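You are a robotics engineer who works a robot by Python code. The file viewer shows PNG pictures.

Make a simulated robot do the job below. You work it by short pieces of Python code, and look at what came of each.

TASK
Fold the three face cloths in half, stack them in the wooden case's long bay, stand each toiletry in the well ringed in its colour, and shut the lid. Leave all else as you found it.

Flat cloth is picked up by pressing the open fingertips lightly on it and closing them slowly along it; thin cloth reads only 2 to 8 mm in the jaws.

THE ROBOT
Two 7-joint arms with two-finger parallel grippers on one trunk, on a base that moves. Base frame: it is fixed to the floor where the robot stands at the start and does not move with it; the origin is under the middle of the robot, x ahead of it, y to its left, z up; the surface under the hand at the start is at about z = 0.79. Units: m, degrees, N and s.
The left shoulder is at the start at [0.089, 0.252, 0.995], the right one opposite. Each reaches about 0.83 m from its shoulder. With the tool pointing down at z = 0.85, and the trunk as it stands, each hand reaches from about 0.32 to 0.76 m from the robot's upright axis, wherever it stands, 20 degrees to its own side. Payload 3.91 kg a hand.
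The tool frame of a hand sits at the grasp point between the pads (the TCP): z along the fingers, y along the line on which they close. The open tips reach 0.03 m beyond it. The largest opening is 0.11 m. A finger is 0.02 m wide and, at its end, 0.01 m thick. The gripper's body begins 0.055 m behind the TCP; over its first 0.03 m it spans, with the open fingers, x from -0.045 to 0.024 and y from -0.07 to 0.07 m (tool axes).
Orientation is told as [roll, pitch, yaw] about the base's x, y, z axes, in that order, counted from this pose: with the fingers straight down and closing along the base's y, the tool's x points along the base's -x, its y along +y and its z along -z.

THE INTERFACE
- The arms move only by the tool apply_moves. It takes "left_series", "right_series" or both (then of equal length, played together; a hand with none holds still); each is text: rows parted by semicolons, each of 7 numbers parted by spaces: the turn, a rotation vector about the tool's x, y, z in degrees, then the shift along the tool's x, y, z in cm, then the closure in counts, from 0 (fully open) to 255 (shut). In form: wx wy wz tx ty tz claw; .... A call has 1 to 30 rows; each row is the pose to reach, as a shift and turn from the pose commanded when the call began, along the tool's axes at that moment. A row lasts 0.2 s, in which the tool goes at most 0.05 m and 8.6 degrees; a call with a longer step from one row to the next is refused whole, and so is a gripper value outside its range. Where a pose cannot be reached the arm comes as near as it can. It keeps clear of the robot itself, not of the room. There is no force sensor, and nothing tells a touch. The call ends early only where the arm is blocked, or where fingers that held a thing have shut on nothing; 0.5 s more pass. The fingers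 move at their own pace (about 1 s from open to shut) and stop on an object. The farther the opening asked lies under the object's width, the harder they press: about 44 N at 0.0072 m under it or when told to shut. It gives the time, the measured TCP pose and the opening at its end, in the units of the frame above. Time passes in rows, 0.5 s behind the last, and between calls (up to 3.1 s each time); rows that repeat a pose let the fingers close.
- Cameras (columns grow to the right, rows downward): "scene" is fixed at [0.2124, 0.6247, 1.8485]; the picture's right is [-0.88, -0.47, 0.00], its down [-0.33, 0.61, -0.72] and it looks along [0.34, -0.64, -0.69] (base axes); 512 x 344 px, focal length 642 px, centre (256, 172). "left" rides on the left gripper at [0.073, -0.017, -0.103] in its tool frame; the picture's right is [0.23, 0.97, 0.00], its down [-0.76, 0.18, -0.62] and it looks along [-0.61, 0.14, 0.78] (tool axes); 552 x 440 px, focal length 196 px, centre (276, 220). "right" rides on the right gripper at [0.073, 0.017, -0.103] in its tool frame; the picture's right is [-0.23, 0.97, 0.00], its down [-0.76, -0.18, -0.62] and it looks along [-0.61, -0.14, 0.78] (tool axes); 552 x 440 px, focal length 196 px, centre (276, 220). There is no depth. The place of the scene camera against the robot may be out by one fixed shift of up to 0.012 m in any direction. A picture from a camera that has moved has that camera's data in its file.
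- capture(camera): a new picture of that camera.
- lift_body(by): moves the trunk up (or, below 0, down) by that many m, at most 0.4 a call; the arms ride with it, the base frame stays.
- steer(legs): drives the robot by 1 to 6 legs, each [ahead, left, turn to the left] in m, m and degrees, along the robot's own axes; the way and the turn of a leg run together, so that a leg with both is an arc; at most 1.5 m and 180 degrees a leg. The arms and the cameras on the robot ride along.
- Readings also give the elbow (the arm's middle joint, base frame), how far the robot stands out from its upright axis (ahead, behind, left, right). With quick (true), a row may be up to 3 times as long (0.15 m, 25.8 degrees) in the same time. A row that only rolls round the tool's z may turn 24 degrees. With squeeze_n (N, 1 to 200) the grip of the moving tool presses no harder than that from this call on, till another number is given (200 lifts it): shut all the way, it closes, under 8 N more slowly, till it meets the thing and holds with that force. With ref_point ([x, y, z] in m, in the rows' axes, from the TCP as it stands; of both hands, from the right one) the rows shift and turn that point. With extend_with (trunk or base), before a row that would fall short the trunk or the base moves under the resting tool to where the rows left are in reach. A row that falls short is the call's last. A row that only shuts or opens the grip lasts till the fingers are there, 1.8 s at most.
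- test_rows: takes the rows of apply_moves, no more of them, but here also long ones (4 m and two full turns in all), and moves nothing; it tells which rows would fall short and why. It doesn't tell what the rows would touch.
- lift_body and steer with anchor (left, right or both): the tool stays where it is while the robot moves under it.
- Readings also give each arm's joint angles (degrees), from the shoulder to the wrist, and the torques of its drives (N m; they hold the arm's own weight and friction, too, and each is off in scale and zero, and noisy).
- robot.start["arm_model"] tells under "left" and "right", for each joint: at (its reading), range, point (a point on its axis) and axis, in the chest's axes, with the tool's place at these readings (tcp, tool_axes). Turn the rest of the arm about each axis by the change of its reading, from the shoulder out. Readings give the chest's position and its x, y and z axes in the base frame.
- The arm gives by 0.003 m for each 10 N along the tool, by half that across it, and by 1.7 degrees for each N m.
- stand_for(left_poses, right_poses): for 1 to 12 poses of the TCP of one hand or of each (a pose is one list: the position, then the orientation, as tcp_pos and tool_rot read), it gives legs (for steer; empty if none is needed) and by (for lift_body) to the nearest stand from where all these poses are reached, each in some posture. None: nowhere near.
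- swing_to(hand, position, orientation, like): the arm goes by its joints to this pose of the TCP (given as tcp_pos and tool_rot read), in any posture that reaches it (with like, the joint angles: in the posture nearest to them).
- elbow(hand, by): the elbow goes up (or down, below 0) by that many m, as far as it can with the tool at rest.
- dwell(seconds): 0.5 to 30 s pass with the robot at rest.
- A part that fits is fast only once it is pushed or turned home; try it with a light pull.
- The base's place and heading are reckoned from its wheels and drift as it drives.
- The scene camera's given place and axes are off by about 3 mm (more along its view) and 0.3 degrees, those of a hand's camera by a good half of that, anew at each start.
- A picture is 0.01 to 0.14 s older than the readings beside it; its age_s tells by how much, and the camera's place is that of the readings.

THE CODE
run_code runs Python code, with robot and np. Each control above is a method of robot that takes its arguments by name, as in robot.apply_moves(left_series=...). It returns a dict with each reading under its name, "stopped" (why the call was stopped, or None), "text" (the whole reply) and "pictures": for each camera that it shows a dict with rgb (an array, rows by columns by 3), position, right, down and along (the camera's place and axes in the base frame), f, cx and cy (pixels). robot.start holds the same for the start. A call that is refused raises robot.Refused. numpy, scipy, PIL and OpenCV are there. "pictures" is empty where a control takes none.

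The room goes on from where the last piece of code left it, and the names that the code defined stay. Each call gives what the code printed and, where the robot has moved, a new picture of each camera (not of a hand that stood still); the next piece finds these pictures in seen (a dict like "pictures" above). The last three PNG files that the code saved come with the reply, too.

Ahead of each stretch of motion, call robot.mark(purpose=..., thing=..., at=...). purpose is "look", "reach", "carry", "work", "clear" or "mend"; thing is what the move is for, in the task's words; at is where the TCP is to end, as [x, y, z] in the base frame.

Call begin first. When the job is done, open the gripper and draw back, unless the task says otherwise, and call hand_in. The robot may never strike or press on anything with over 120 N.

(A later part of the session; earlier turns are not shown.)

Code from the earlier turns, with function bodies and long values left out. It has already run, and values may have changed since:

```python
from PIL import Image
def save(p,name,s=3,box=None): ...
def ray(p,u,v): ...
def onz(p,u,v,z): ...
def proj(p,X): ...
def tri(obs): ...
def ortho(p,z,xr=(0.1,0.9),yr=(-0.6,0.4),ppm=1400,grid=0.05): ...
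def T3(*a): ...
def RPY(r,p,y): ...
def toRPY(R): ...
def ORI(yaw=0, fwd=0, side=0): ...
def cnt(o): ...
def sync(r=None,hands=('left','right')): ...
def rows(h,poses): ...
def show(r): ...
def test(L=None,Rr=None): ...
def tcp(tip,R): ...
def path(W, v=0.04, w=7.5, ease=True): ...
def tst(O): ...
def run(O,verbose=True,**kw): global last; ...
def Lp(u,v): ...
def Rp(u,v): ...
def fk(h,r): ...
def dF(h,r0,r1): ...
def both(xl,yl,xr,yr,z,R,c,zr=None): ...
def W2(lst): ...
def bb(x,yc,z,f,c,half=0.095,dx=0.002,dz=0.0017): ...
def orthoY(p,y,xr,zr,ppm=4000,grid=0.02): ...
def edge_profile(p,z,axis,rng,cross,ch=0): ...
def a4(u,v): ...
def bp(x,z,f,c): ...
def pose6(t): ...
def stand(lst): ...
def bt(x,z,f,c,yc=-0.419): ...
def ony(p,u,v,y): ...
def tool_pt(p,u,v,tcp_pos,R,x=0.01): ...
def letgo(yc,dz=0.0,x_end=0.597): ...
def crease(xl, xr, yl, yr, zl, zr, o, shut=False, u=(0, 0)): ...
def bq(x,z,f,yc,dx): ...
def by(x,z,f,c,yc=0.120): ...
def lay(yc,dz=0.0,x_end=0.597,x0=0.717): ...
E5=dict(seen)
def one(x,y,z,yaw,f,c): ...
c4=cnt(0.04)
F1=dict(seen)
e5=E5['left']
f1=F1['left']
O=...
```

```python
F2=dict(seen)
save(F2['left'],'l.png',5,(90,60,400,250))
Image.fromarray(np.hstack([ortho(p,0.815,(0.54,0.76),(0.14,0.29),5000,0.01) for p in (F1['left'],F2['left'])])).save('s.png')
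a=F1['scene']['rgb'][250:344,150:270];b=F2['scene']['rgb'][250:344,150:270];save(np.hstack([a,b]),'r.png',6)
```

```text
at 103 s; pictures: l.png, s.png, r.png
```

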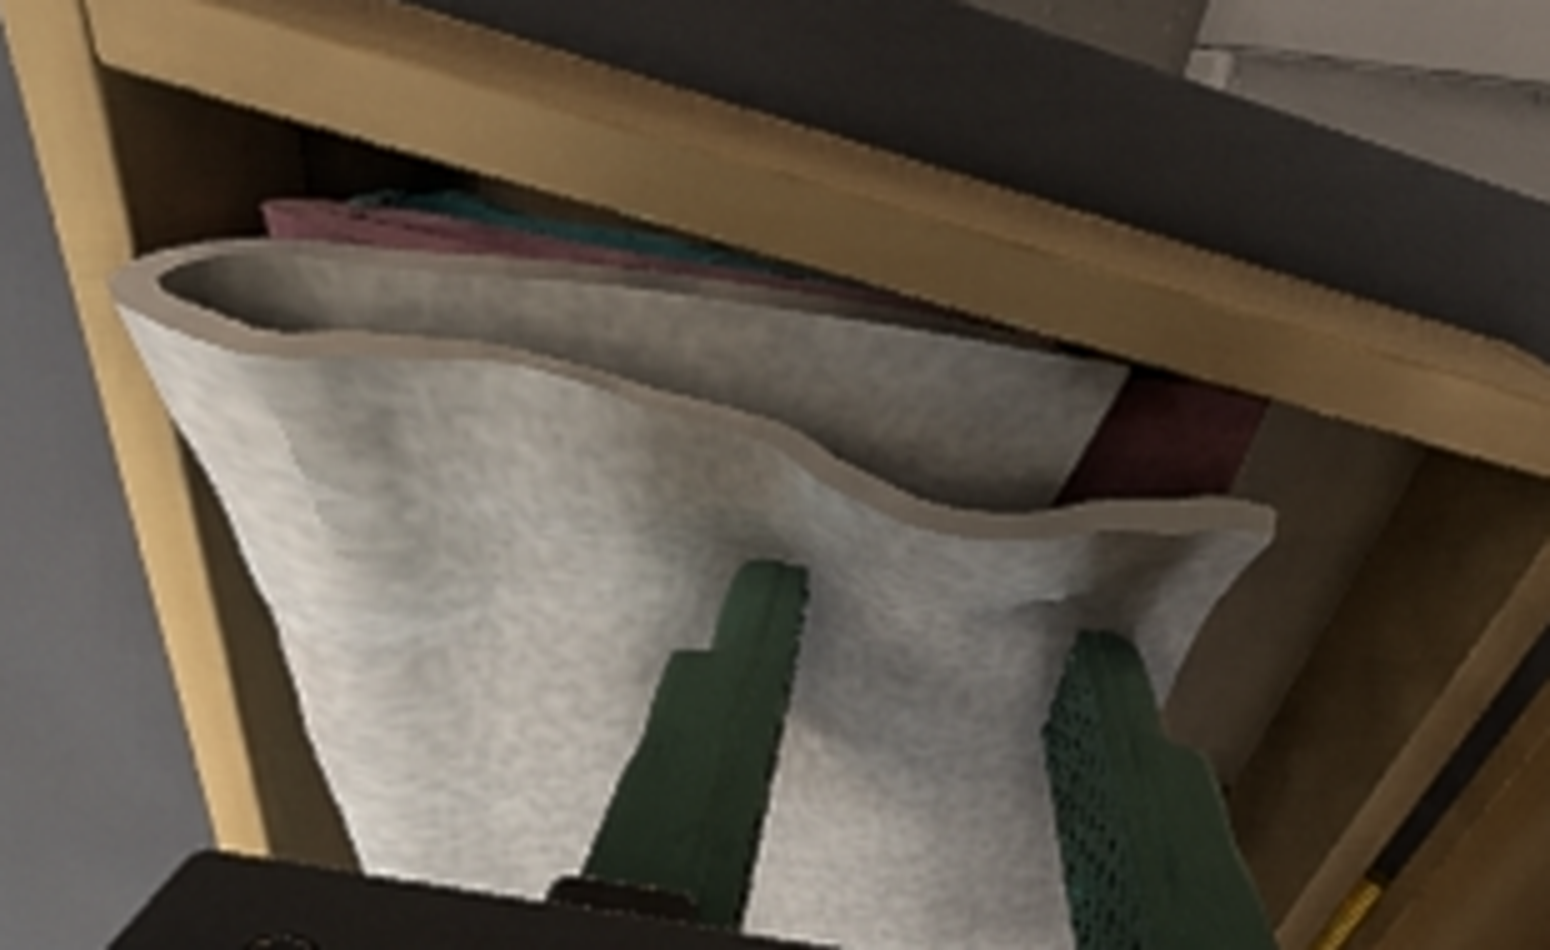

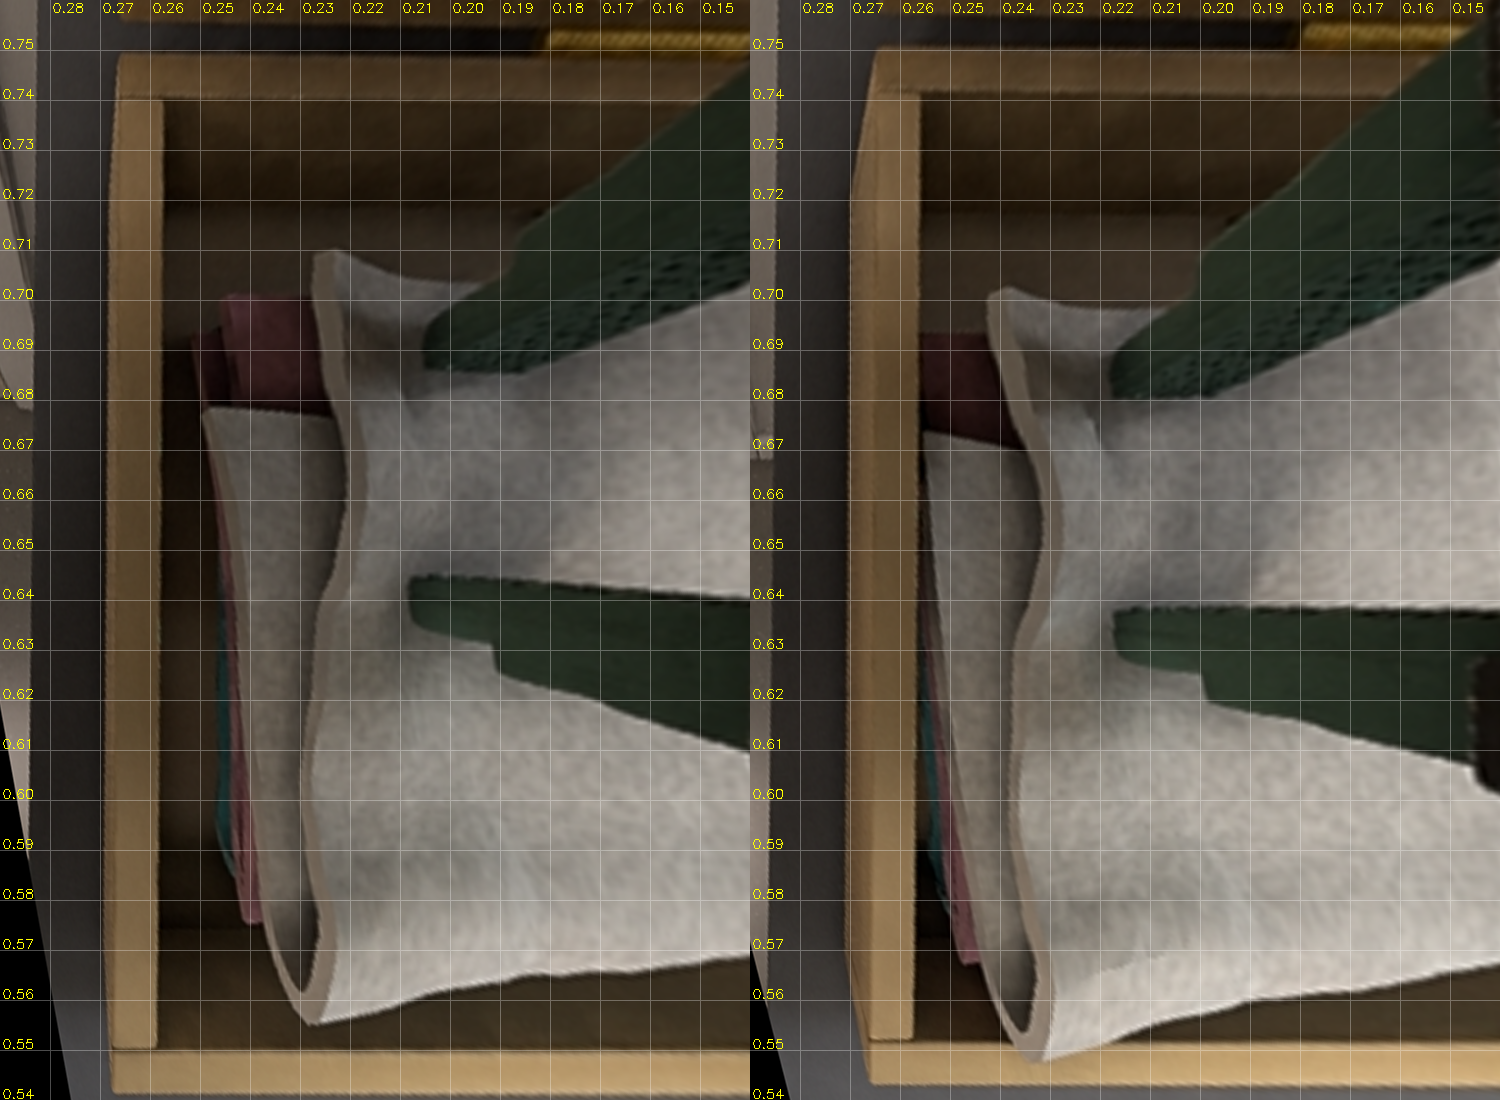

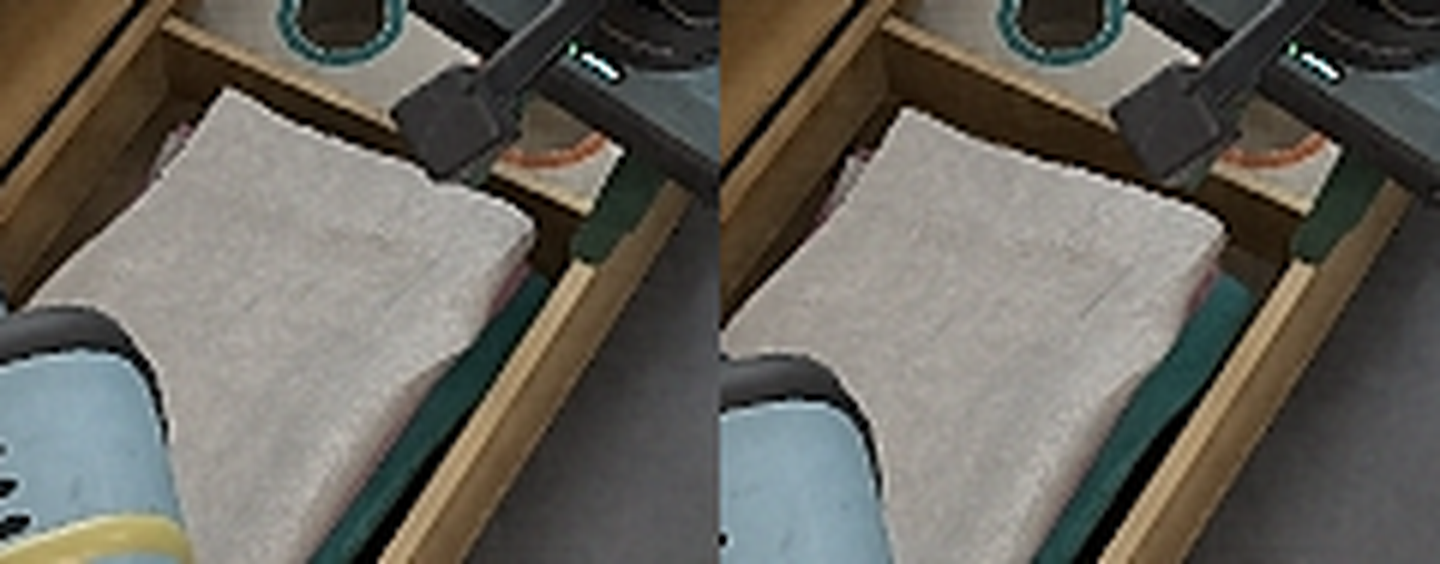

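```python
robot.mark(purpose="mend",thing="face cloth stack",at=[0.673,0.199,0.865])
O={'left':[one(0.658+0.015*s,0.213-0.014*s,0.8138,-89-6*s,0,c4) for s in (0.1,0.3,0.5,0.7,0.9,1.0,1.0)]+[one(0.673,0.199,0.822,-95,0,c4),one(0.679,0.203,0.833,-93,3,cnt(0.034)),one(0.686,0.208,0.838,-90,7,cnt(0.03))]}
r=run(O)
```

```text
left tcp [0.6826, 0.2065, 0.8682] err mm [ 0.3 -1.5  0.4] rot [6.9, 0.0, -90.2] open 0.0293 
   q [131.3, 26.8, -88.7, 65.1, 88.5, -90.0, -51.4] tau [21.3, -0.96, 7.51, -0.02, -0.06, 0.0, -0.1]
at 106 s; pictures: scene, left
```

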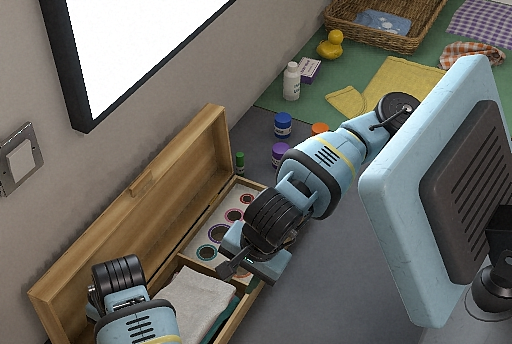

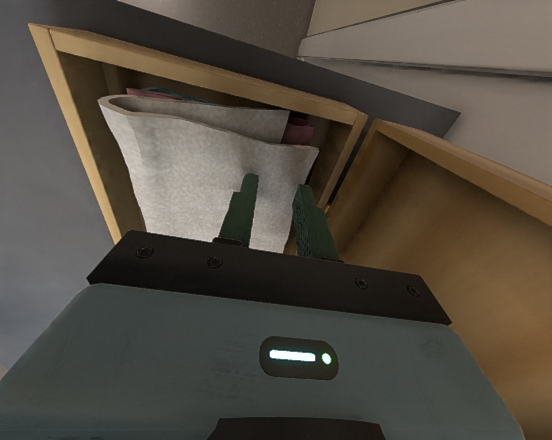

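```python
F3=dict(seen)
save(F3['left'],'l.png',5,(90,40,400,250))
Image.fromarray(ortho(F3['left'],0.815,(0.54,0.76),(0.12,0.29),5000,0.01)).save('s.png')
a=F1['scene']['rgb'][250:344,150:270];b=F3['scene']['rgb'][250:344,150:270];save(np.hstack([a,b]),'r.png',6)
```

```text
at 106 s; pictures: l.png, s.png, r.png
```

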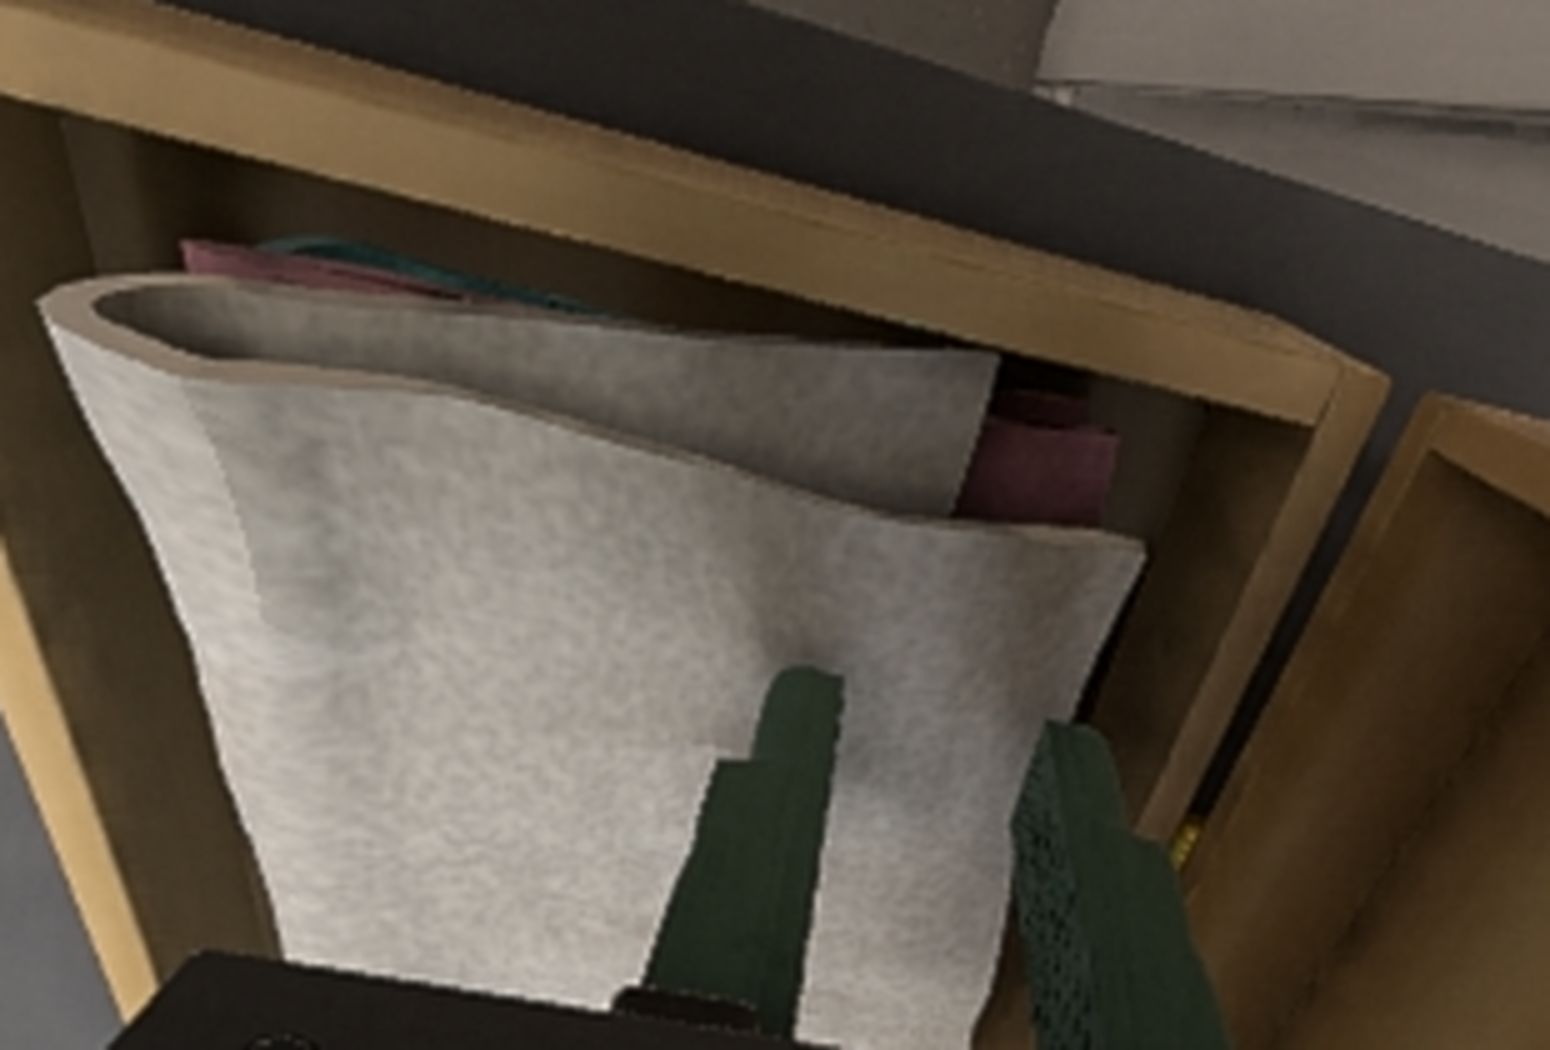

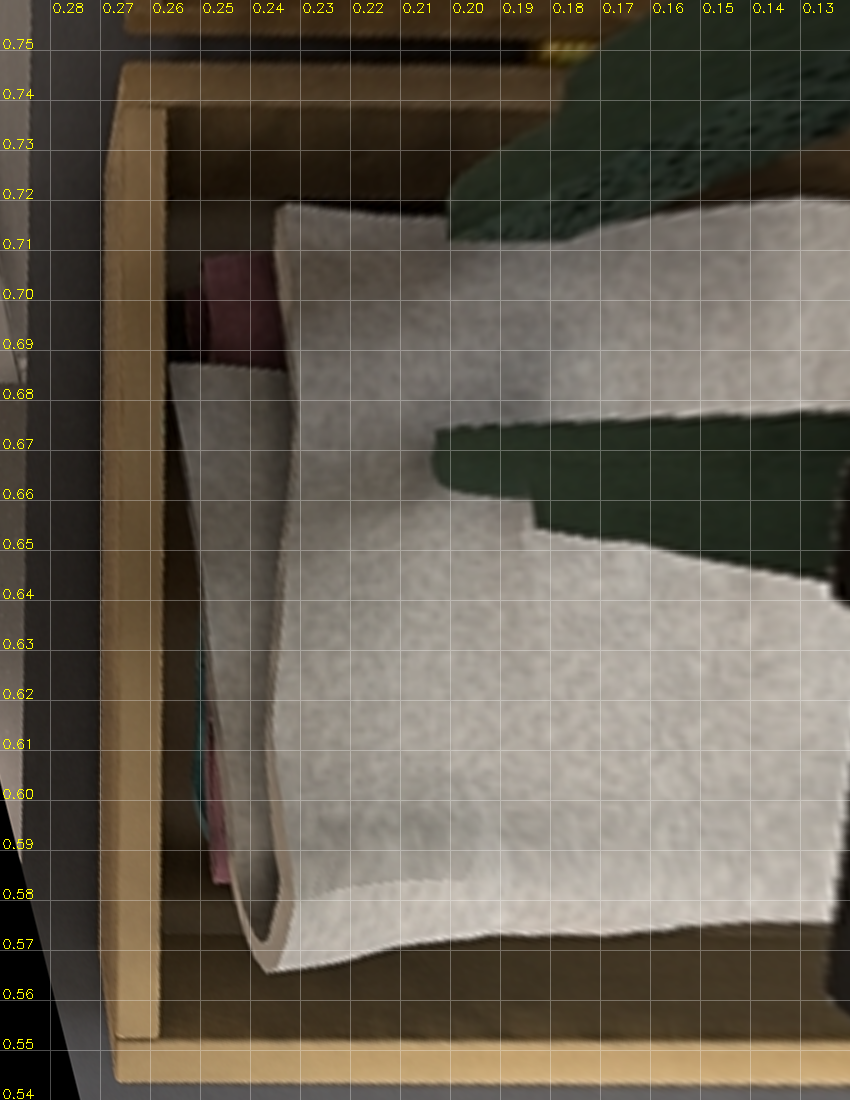

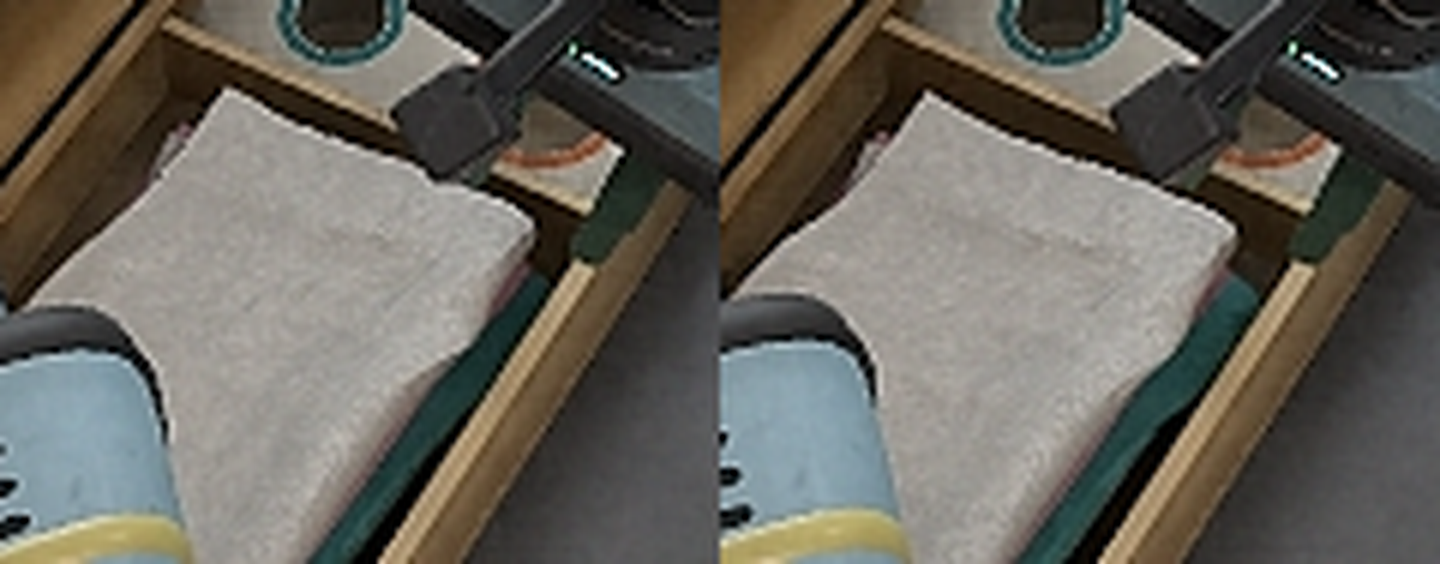

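```python
robot.mark(purpose="mend",thing="white face cloth",at=[0.703,0.218,0.844])
def edge(xn,y,zn,o,shut=False,f=4):
    return one(xn+o/2*np.cos(np.radians(f)),y,zn+o/2*np.sin(np.radians(f)),-90,f,255 if shut else cnt(o))
O=path({'left':[edge(0.689,0.2195,0.828,0.030),edge(0.690,0.2195,0.8125,0.030)]},v=[0.012,0.005])
tst(O);r=run(O)
```

```text
rows 7
every row is in reach
left tcp [0.7022, 0.2178, 0.8447] err mm [-0.7 -1.7  1.2] rot [4.3, 0.1, -90.2] open 0.0293 
   q [128.9, 22.8, -88.6, 54.1, 88.4, -90.0, -58.5] tau [19.89, -0.59, 5.58, 0.11, -0.07, -0.08, -0.1]
at 107 s; pictures: scene, left
```

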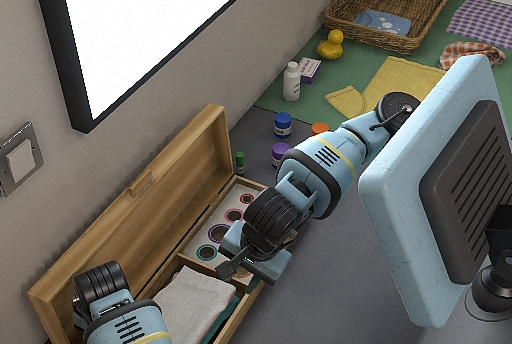

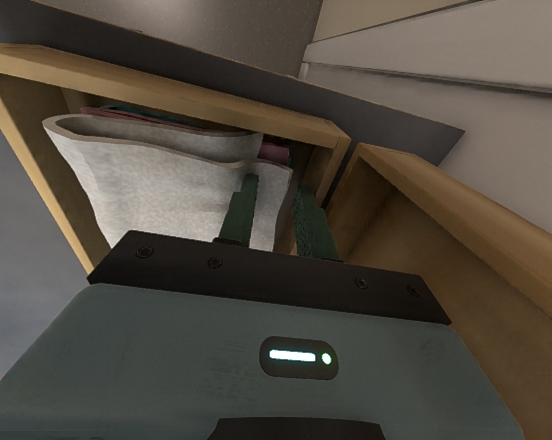

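```python
F4=dict(seen)
save(F4['left'],'l.png',9,(210,110,370,240))
```

```text
at 107 s; pictures: l.png
```

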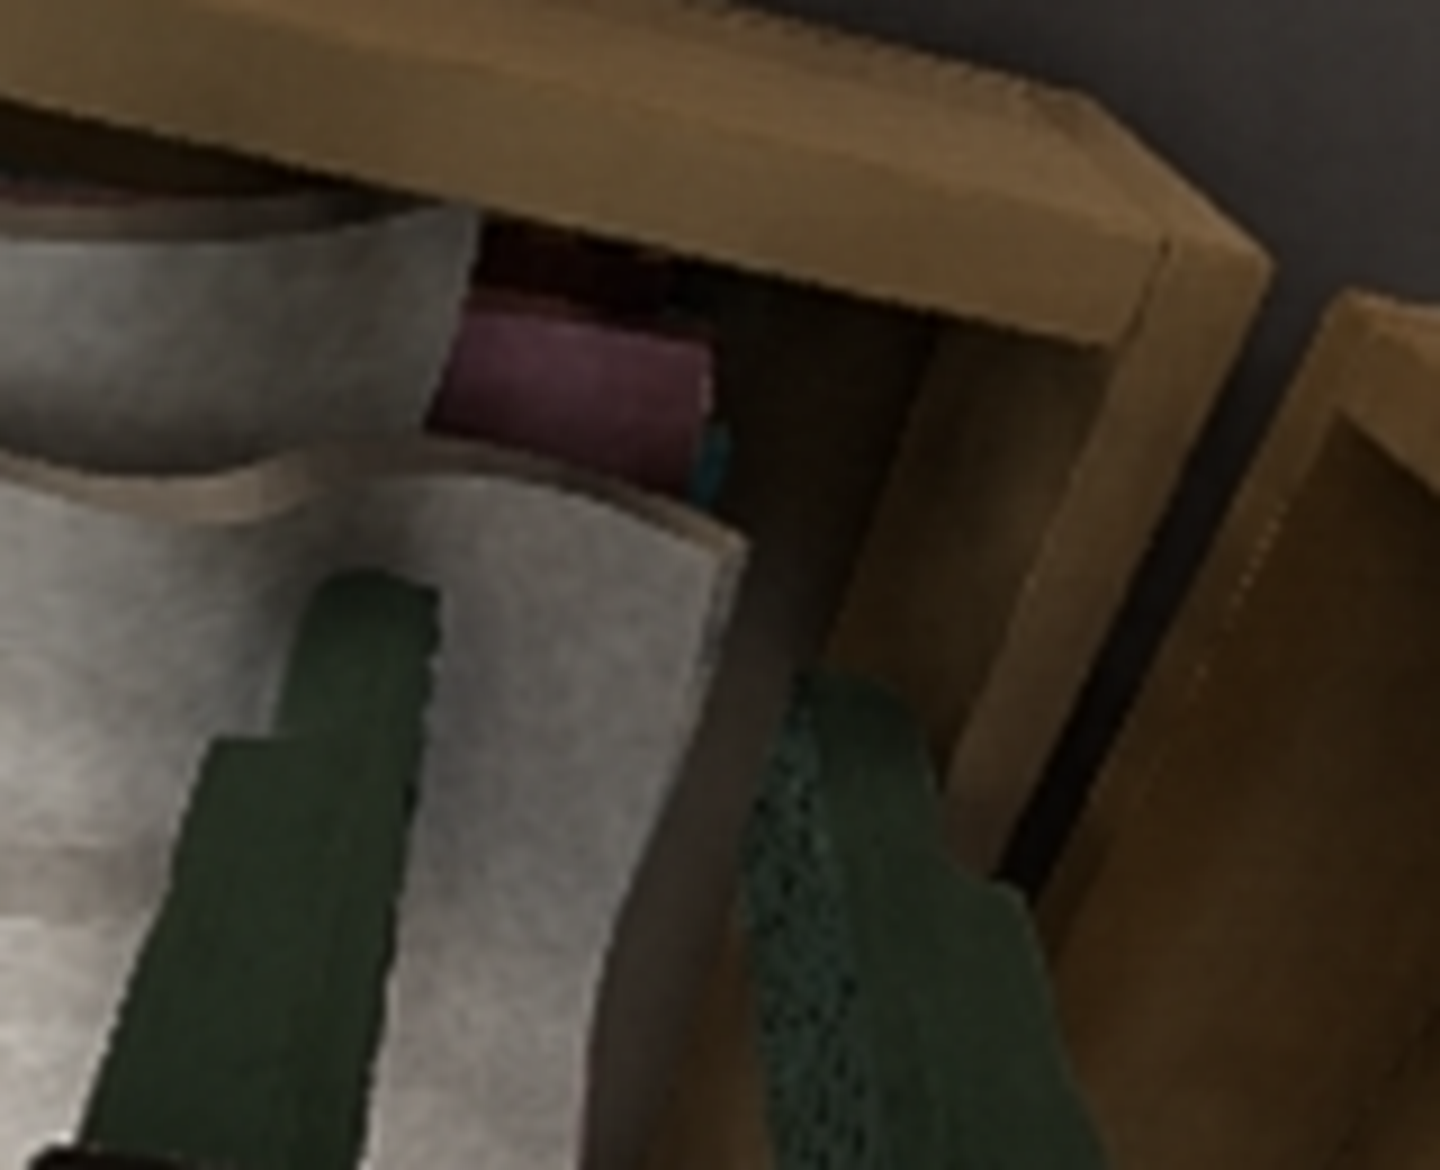

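```python
robot.mark(purpose="mend",thing="white face cloth",at=[0.691,0.218,0.844])
O={'left':[edge(0.690,0.2195,0.8128+d,o) for o,d in ((0.026,0),(0.022,0.0002),(0.018,0.0005),(0.014,0.0008),(0.010,0.001))]+[edge(0.690,0.2195,0.814,0.005,True)]*2}
r=run(O)
```

```text
left tcp [0.6907, 0.2177, 0.8453] err mm [ 0.3 -1.8  1.2] rot [4.3, 0.1, -90.1] open 0.003 
   q [128.8, 25.2, -88.2, 59.3, 88.3, -90.4, -55.7] tau [19.55, -0.41, 6.06, 0.67, -0.02, -0.1, -0.06]
at 109 s; pictures: scene, left
```

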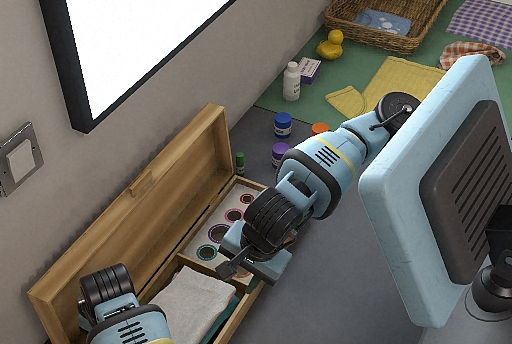

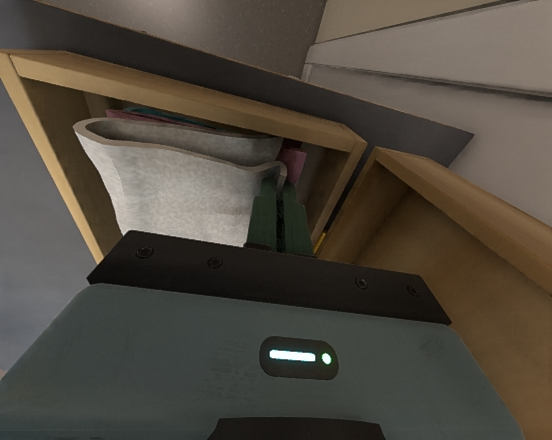

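```python
F5=dict(seen)
save(F5['left'],'l.png',9,(210,110,370,240))
```

```text
at 109 s; pictures: l.png
```

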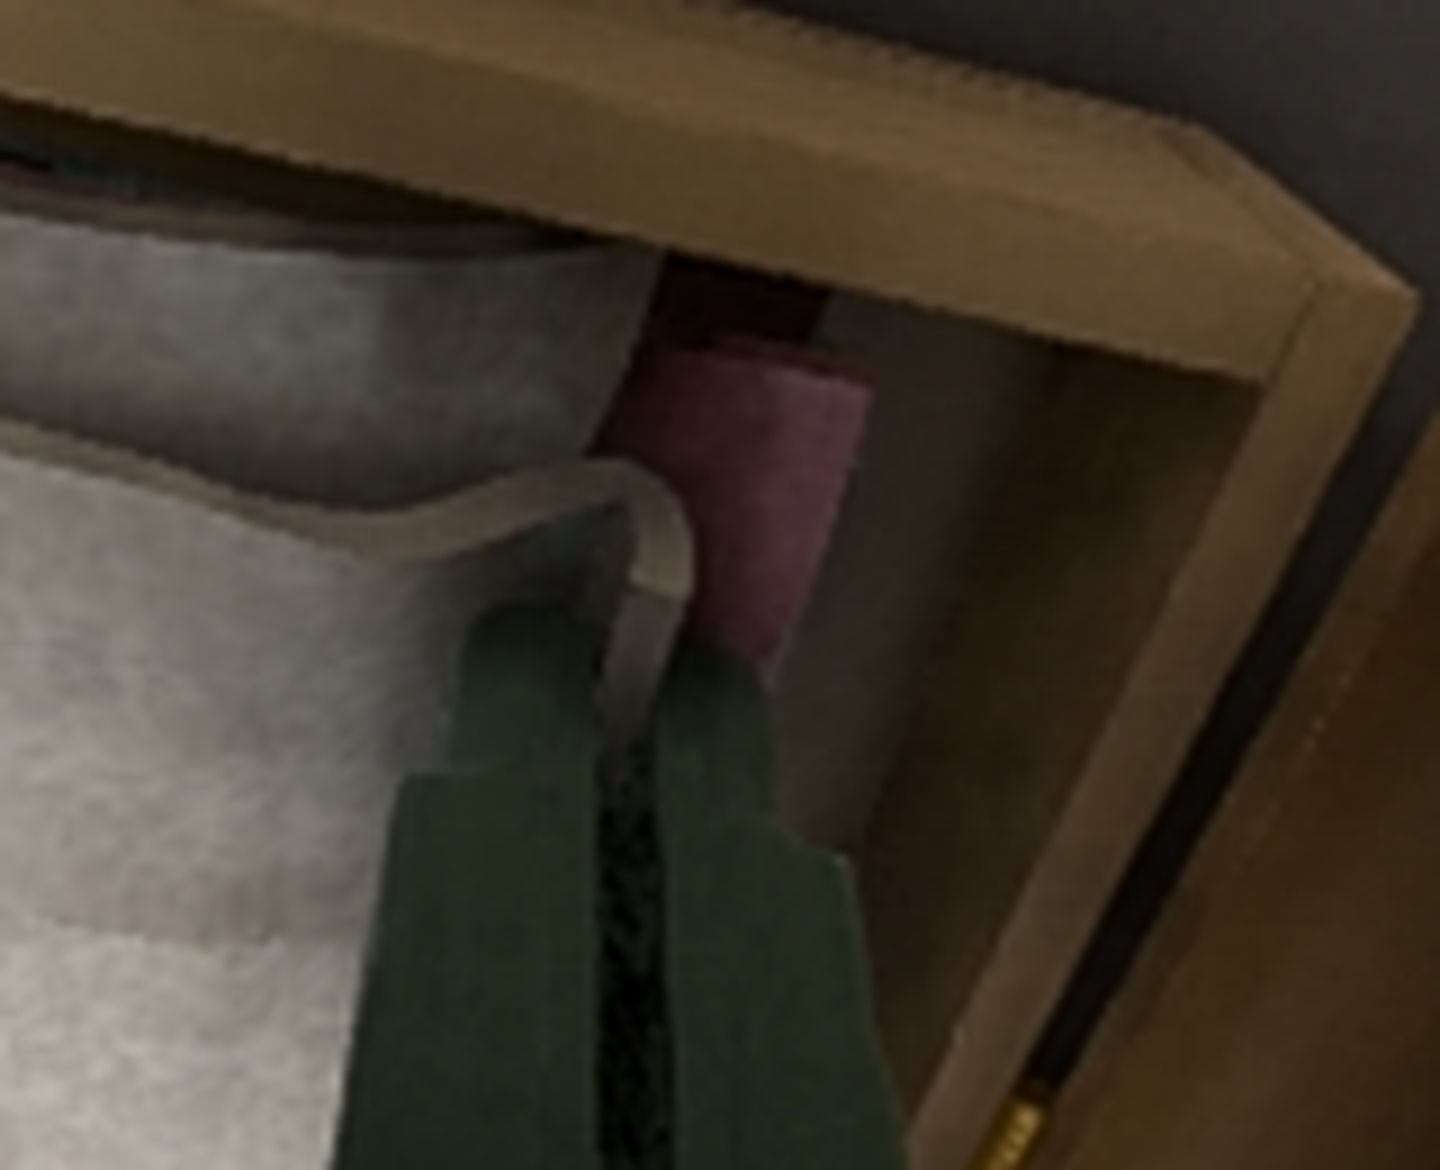

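```python
robot.mark(purpose="mend",thing="white face cloth",at=[0.669,0.238,0.853])
O=path({'left':[one(0.689,0.2205,0.830,-90,3,255),one(0.680,0.230,0.840,-87,2,255),one(0.671,0.239,0.836,-84,0,255),one(0.670,0.239,0.824,-84,0,255)]},v=0.006)
tst(O);r=run(O)
```

```text
rows 11
every row is in reach
left tcp [0.6703, 0.2377, 0.8552] err mm [ 0.3 -1.3  1.2] rot [0.0, 0.2, -84.2] open 0.0029 
   q [130.2, 28.4, -88.8, 61.9, 91.7, -94.8, -50.2] tau [20.67, -1.24, 6.99, 0.18, -0.01, -0.13, -0.11]
at 112 s; pictures: scene, left
```

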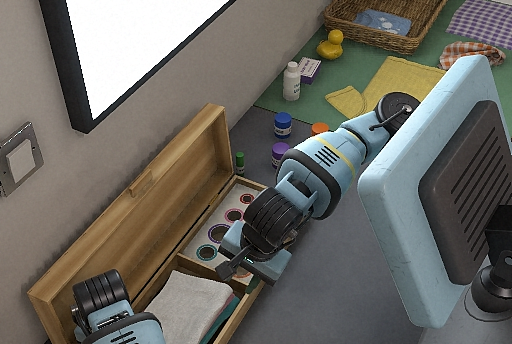

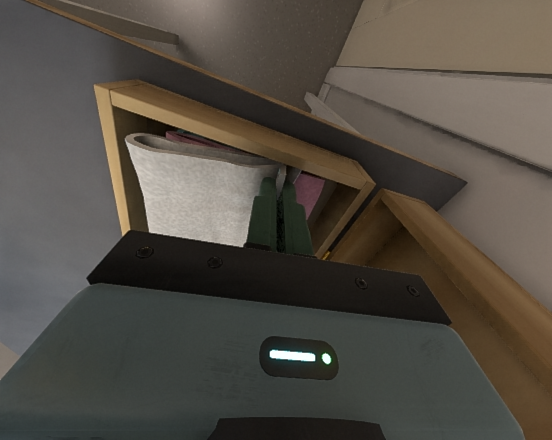

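```python
F6=dict(seen)
save(F6['left'],'l.png',5,(80,60,400,250))
Image.fromarray(ortho(F6['left'],0.818,(0.54,0.76),(0.12,0.29),5000,0.01)).save('s.png')
a=F3['scene']['rgb'][250:344,150:270];b=F6['scene']['rgb'][250:344,150:270];save(np.hstack([a,b]),'r.png',6)
```

```text
at 112 s; pictures: l.png, s.png, r.png
```

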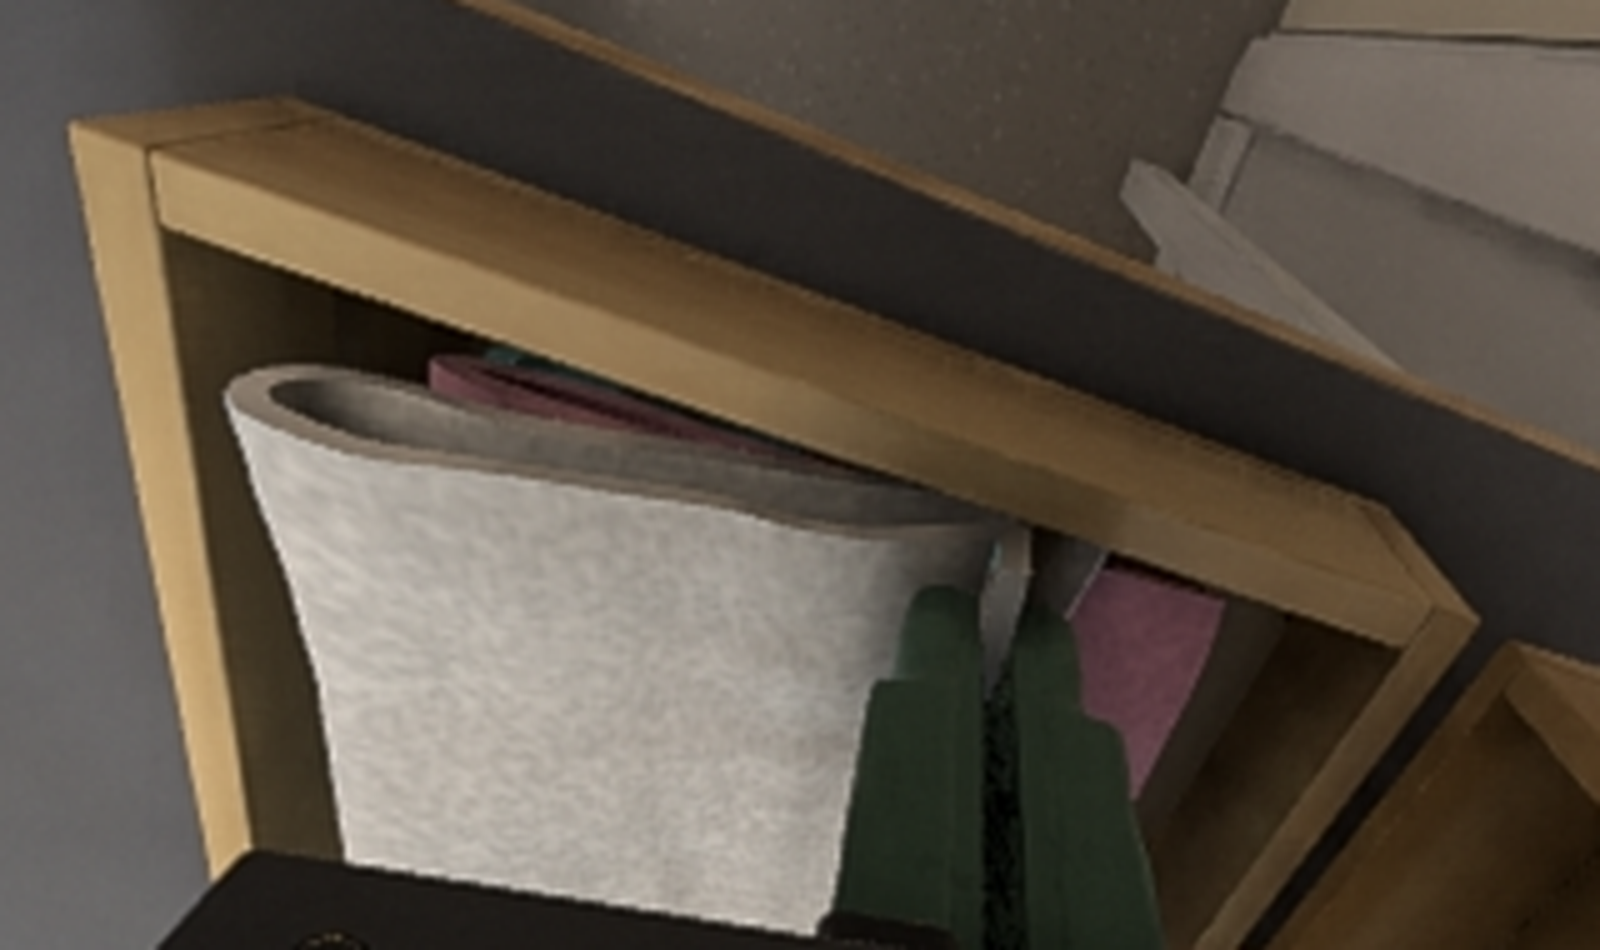

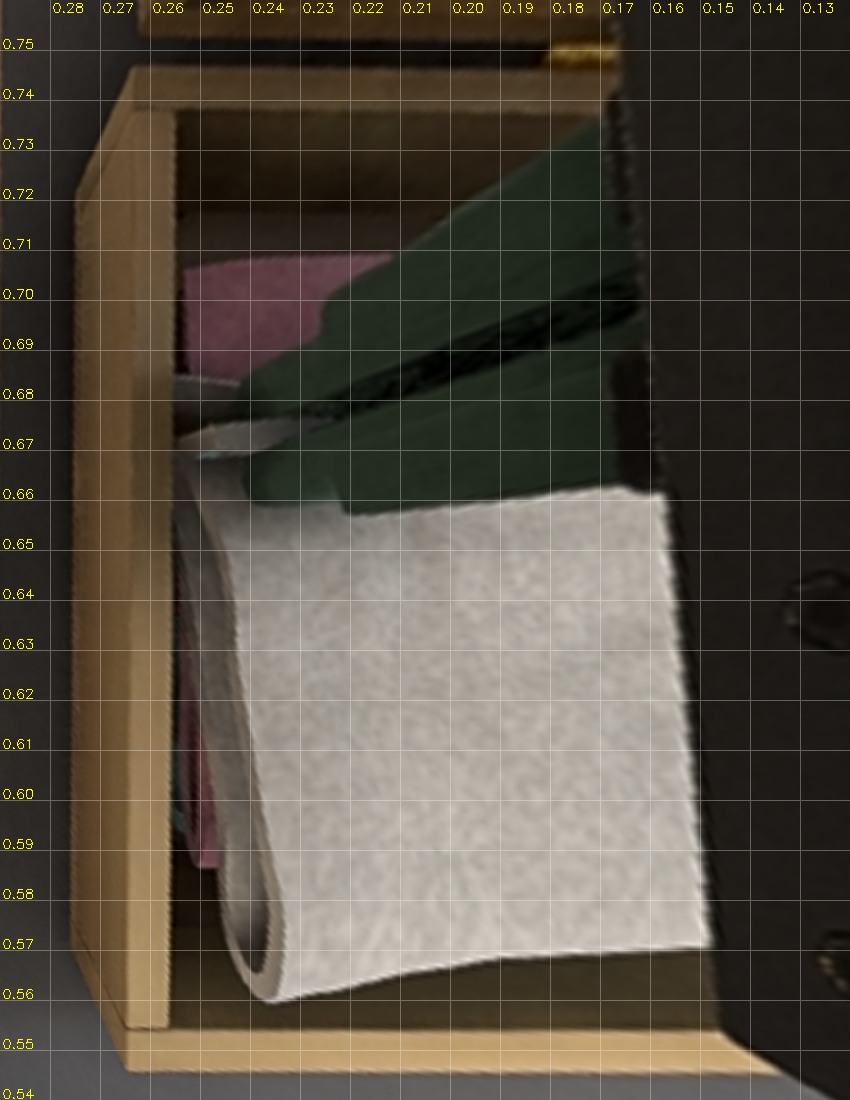

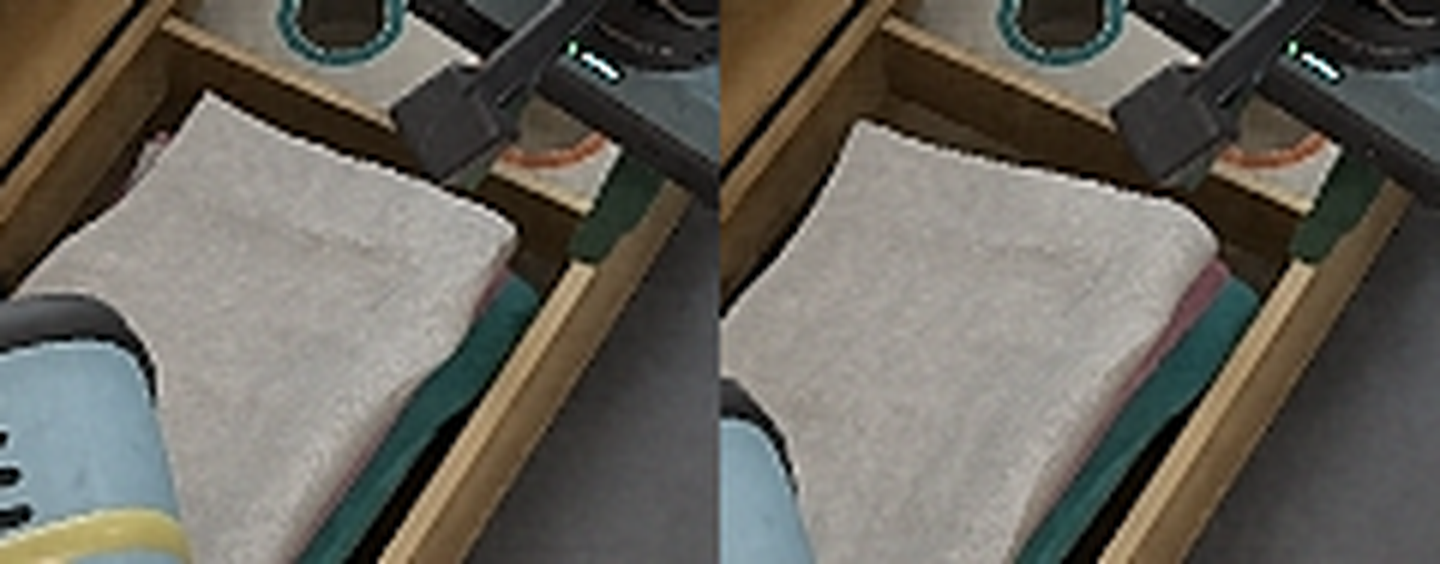

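```python
robot.mark(purpose="clear",thing="white face cloth",at=[0.62,0.21,0.92])
O={'left':[one(0.675,0.2395,0.826,-84,0,cnt(0.018)),one(0.677,0.2395,0.838,-84,1,cnt(0.024)),one(0.672,0.235,0.858,-86,4,cnt(0.028)),one(0.655,0.222,0.878,-88,9,cnt(0.03)),one(0.63,0.208,0.89,-90,14,cnt(0.03))]}
r=run(O)
```

```text
left tcp [0.6228, 0.2069, 0.9192] err mm [ 0.1 -1.1  0.1] rot [14.1, 0.2, -90.2] open 0.0308 
   q [136.2, 37.5, -86.9, 89.5, 86.8, -91.0, -38.0] tau [17.72, -1.94, 8.69, -0.37, -0.19, 0.01, -0.15]
at 113 s; pictures: scene, left
```

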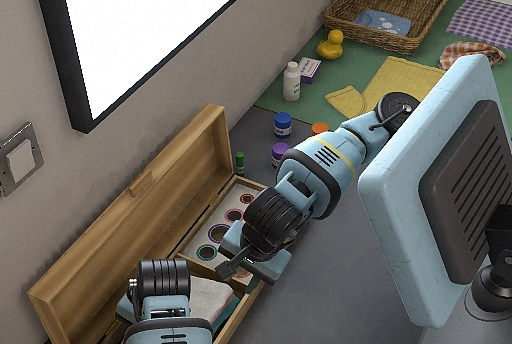

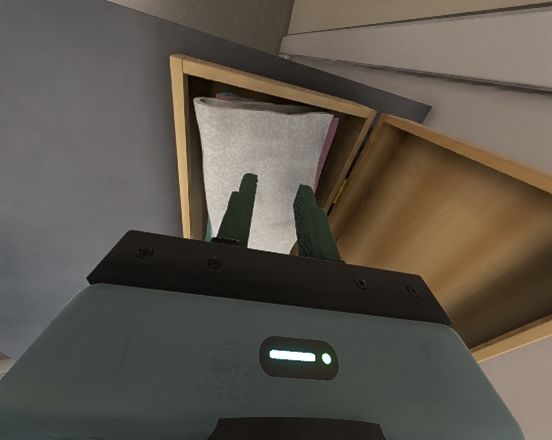

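```python
F7=dict(seen)
save(F7['left'],'l.png',6,(160,40,400,250))
Image.fromarray(ortho(F7['left'],0.818,(0.54,0.76),(0.05,0.29),5000,0.01)).save('s.png')
G1=robot.capture(camera='right')['pictures']
Image.fromarray(np.hstack([ortho(p,0.82,(0.54,0.76),(-0.05,0.13),4000,0.01) for p in (G1['right'],F7['scene'])])).save('r.png')
```

```text
at 113 s; pictures: l.png, s.png, r.png
```

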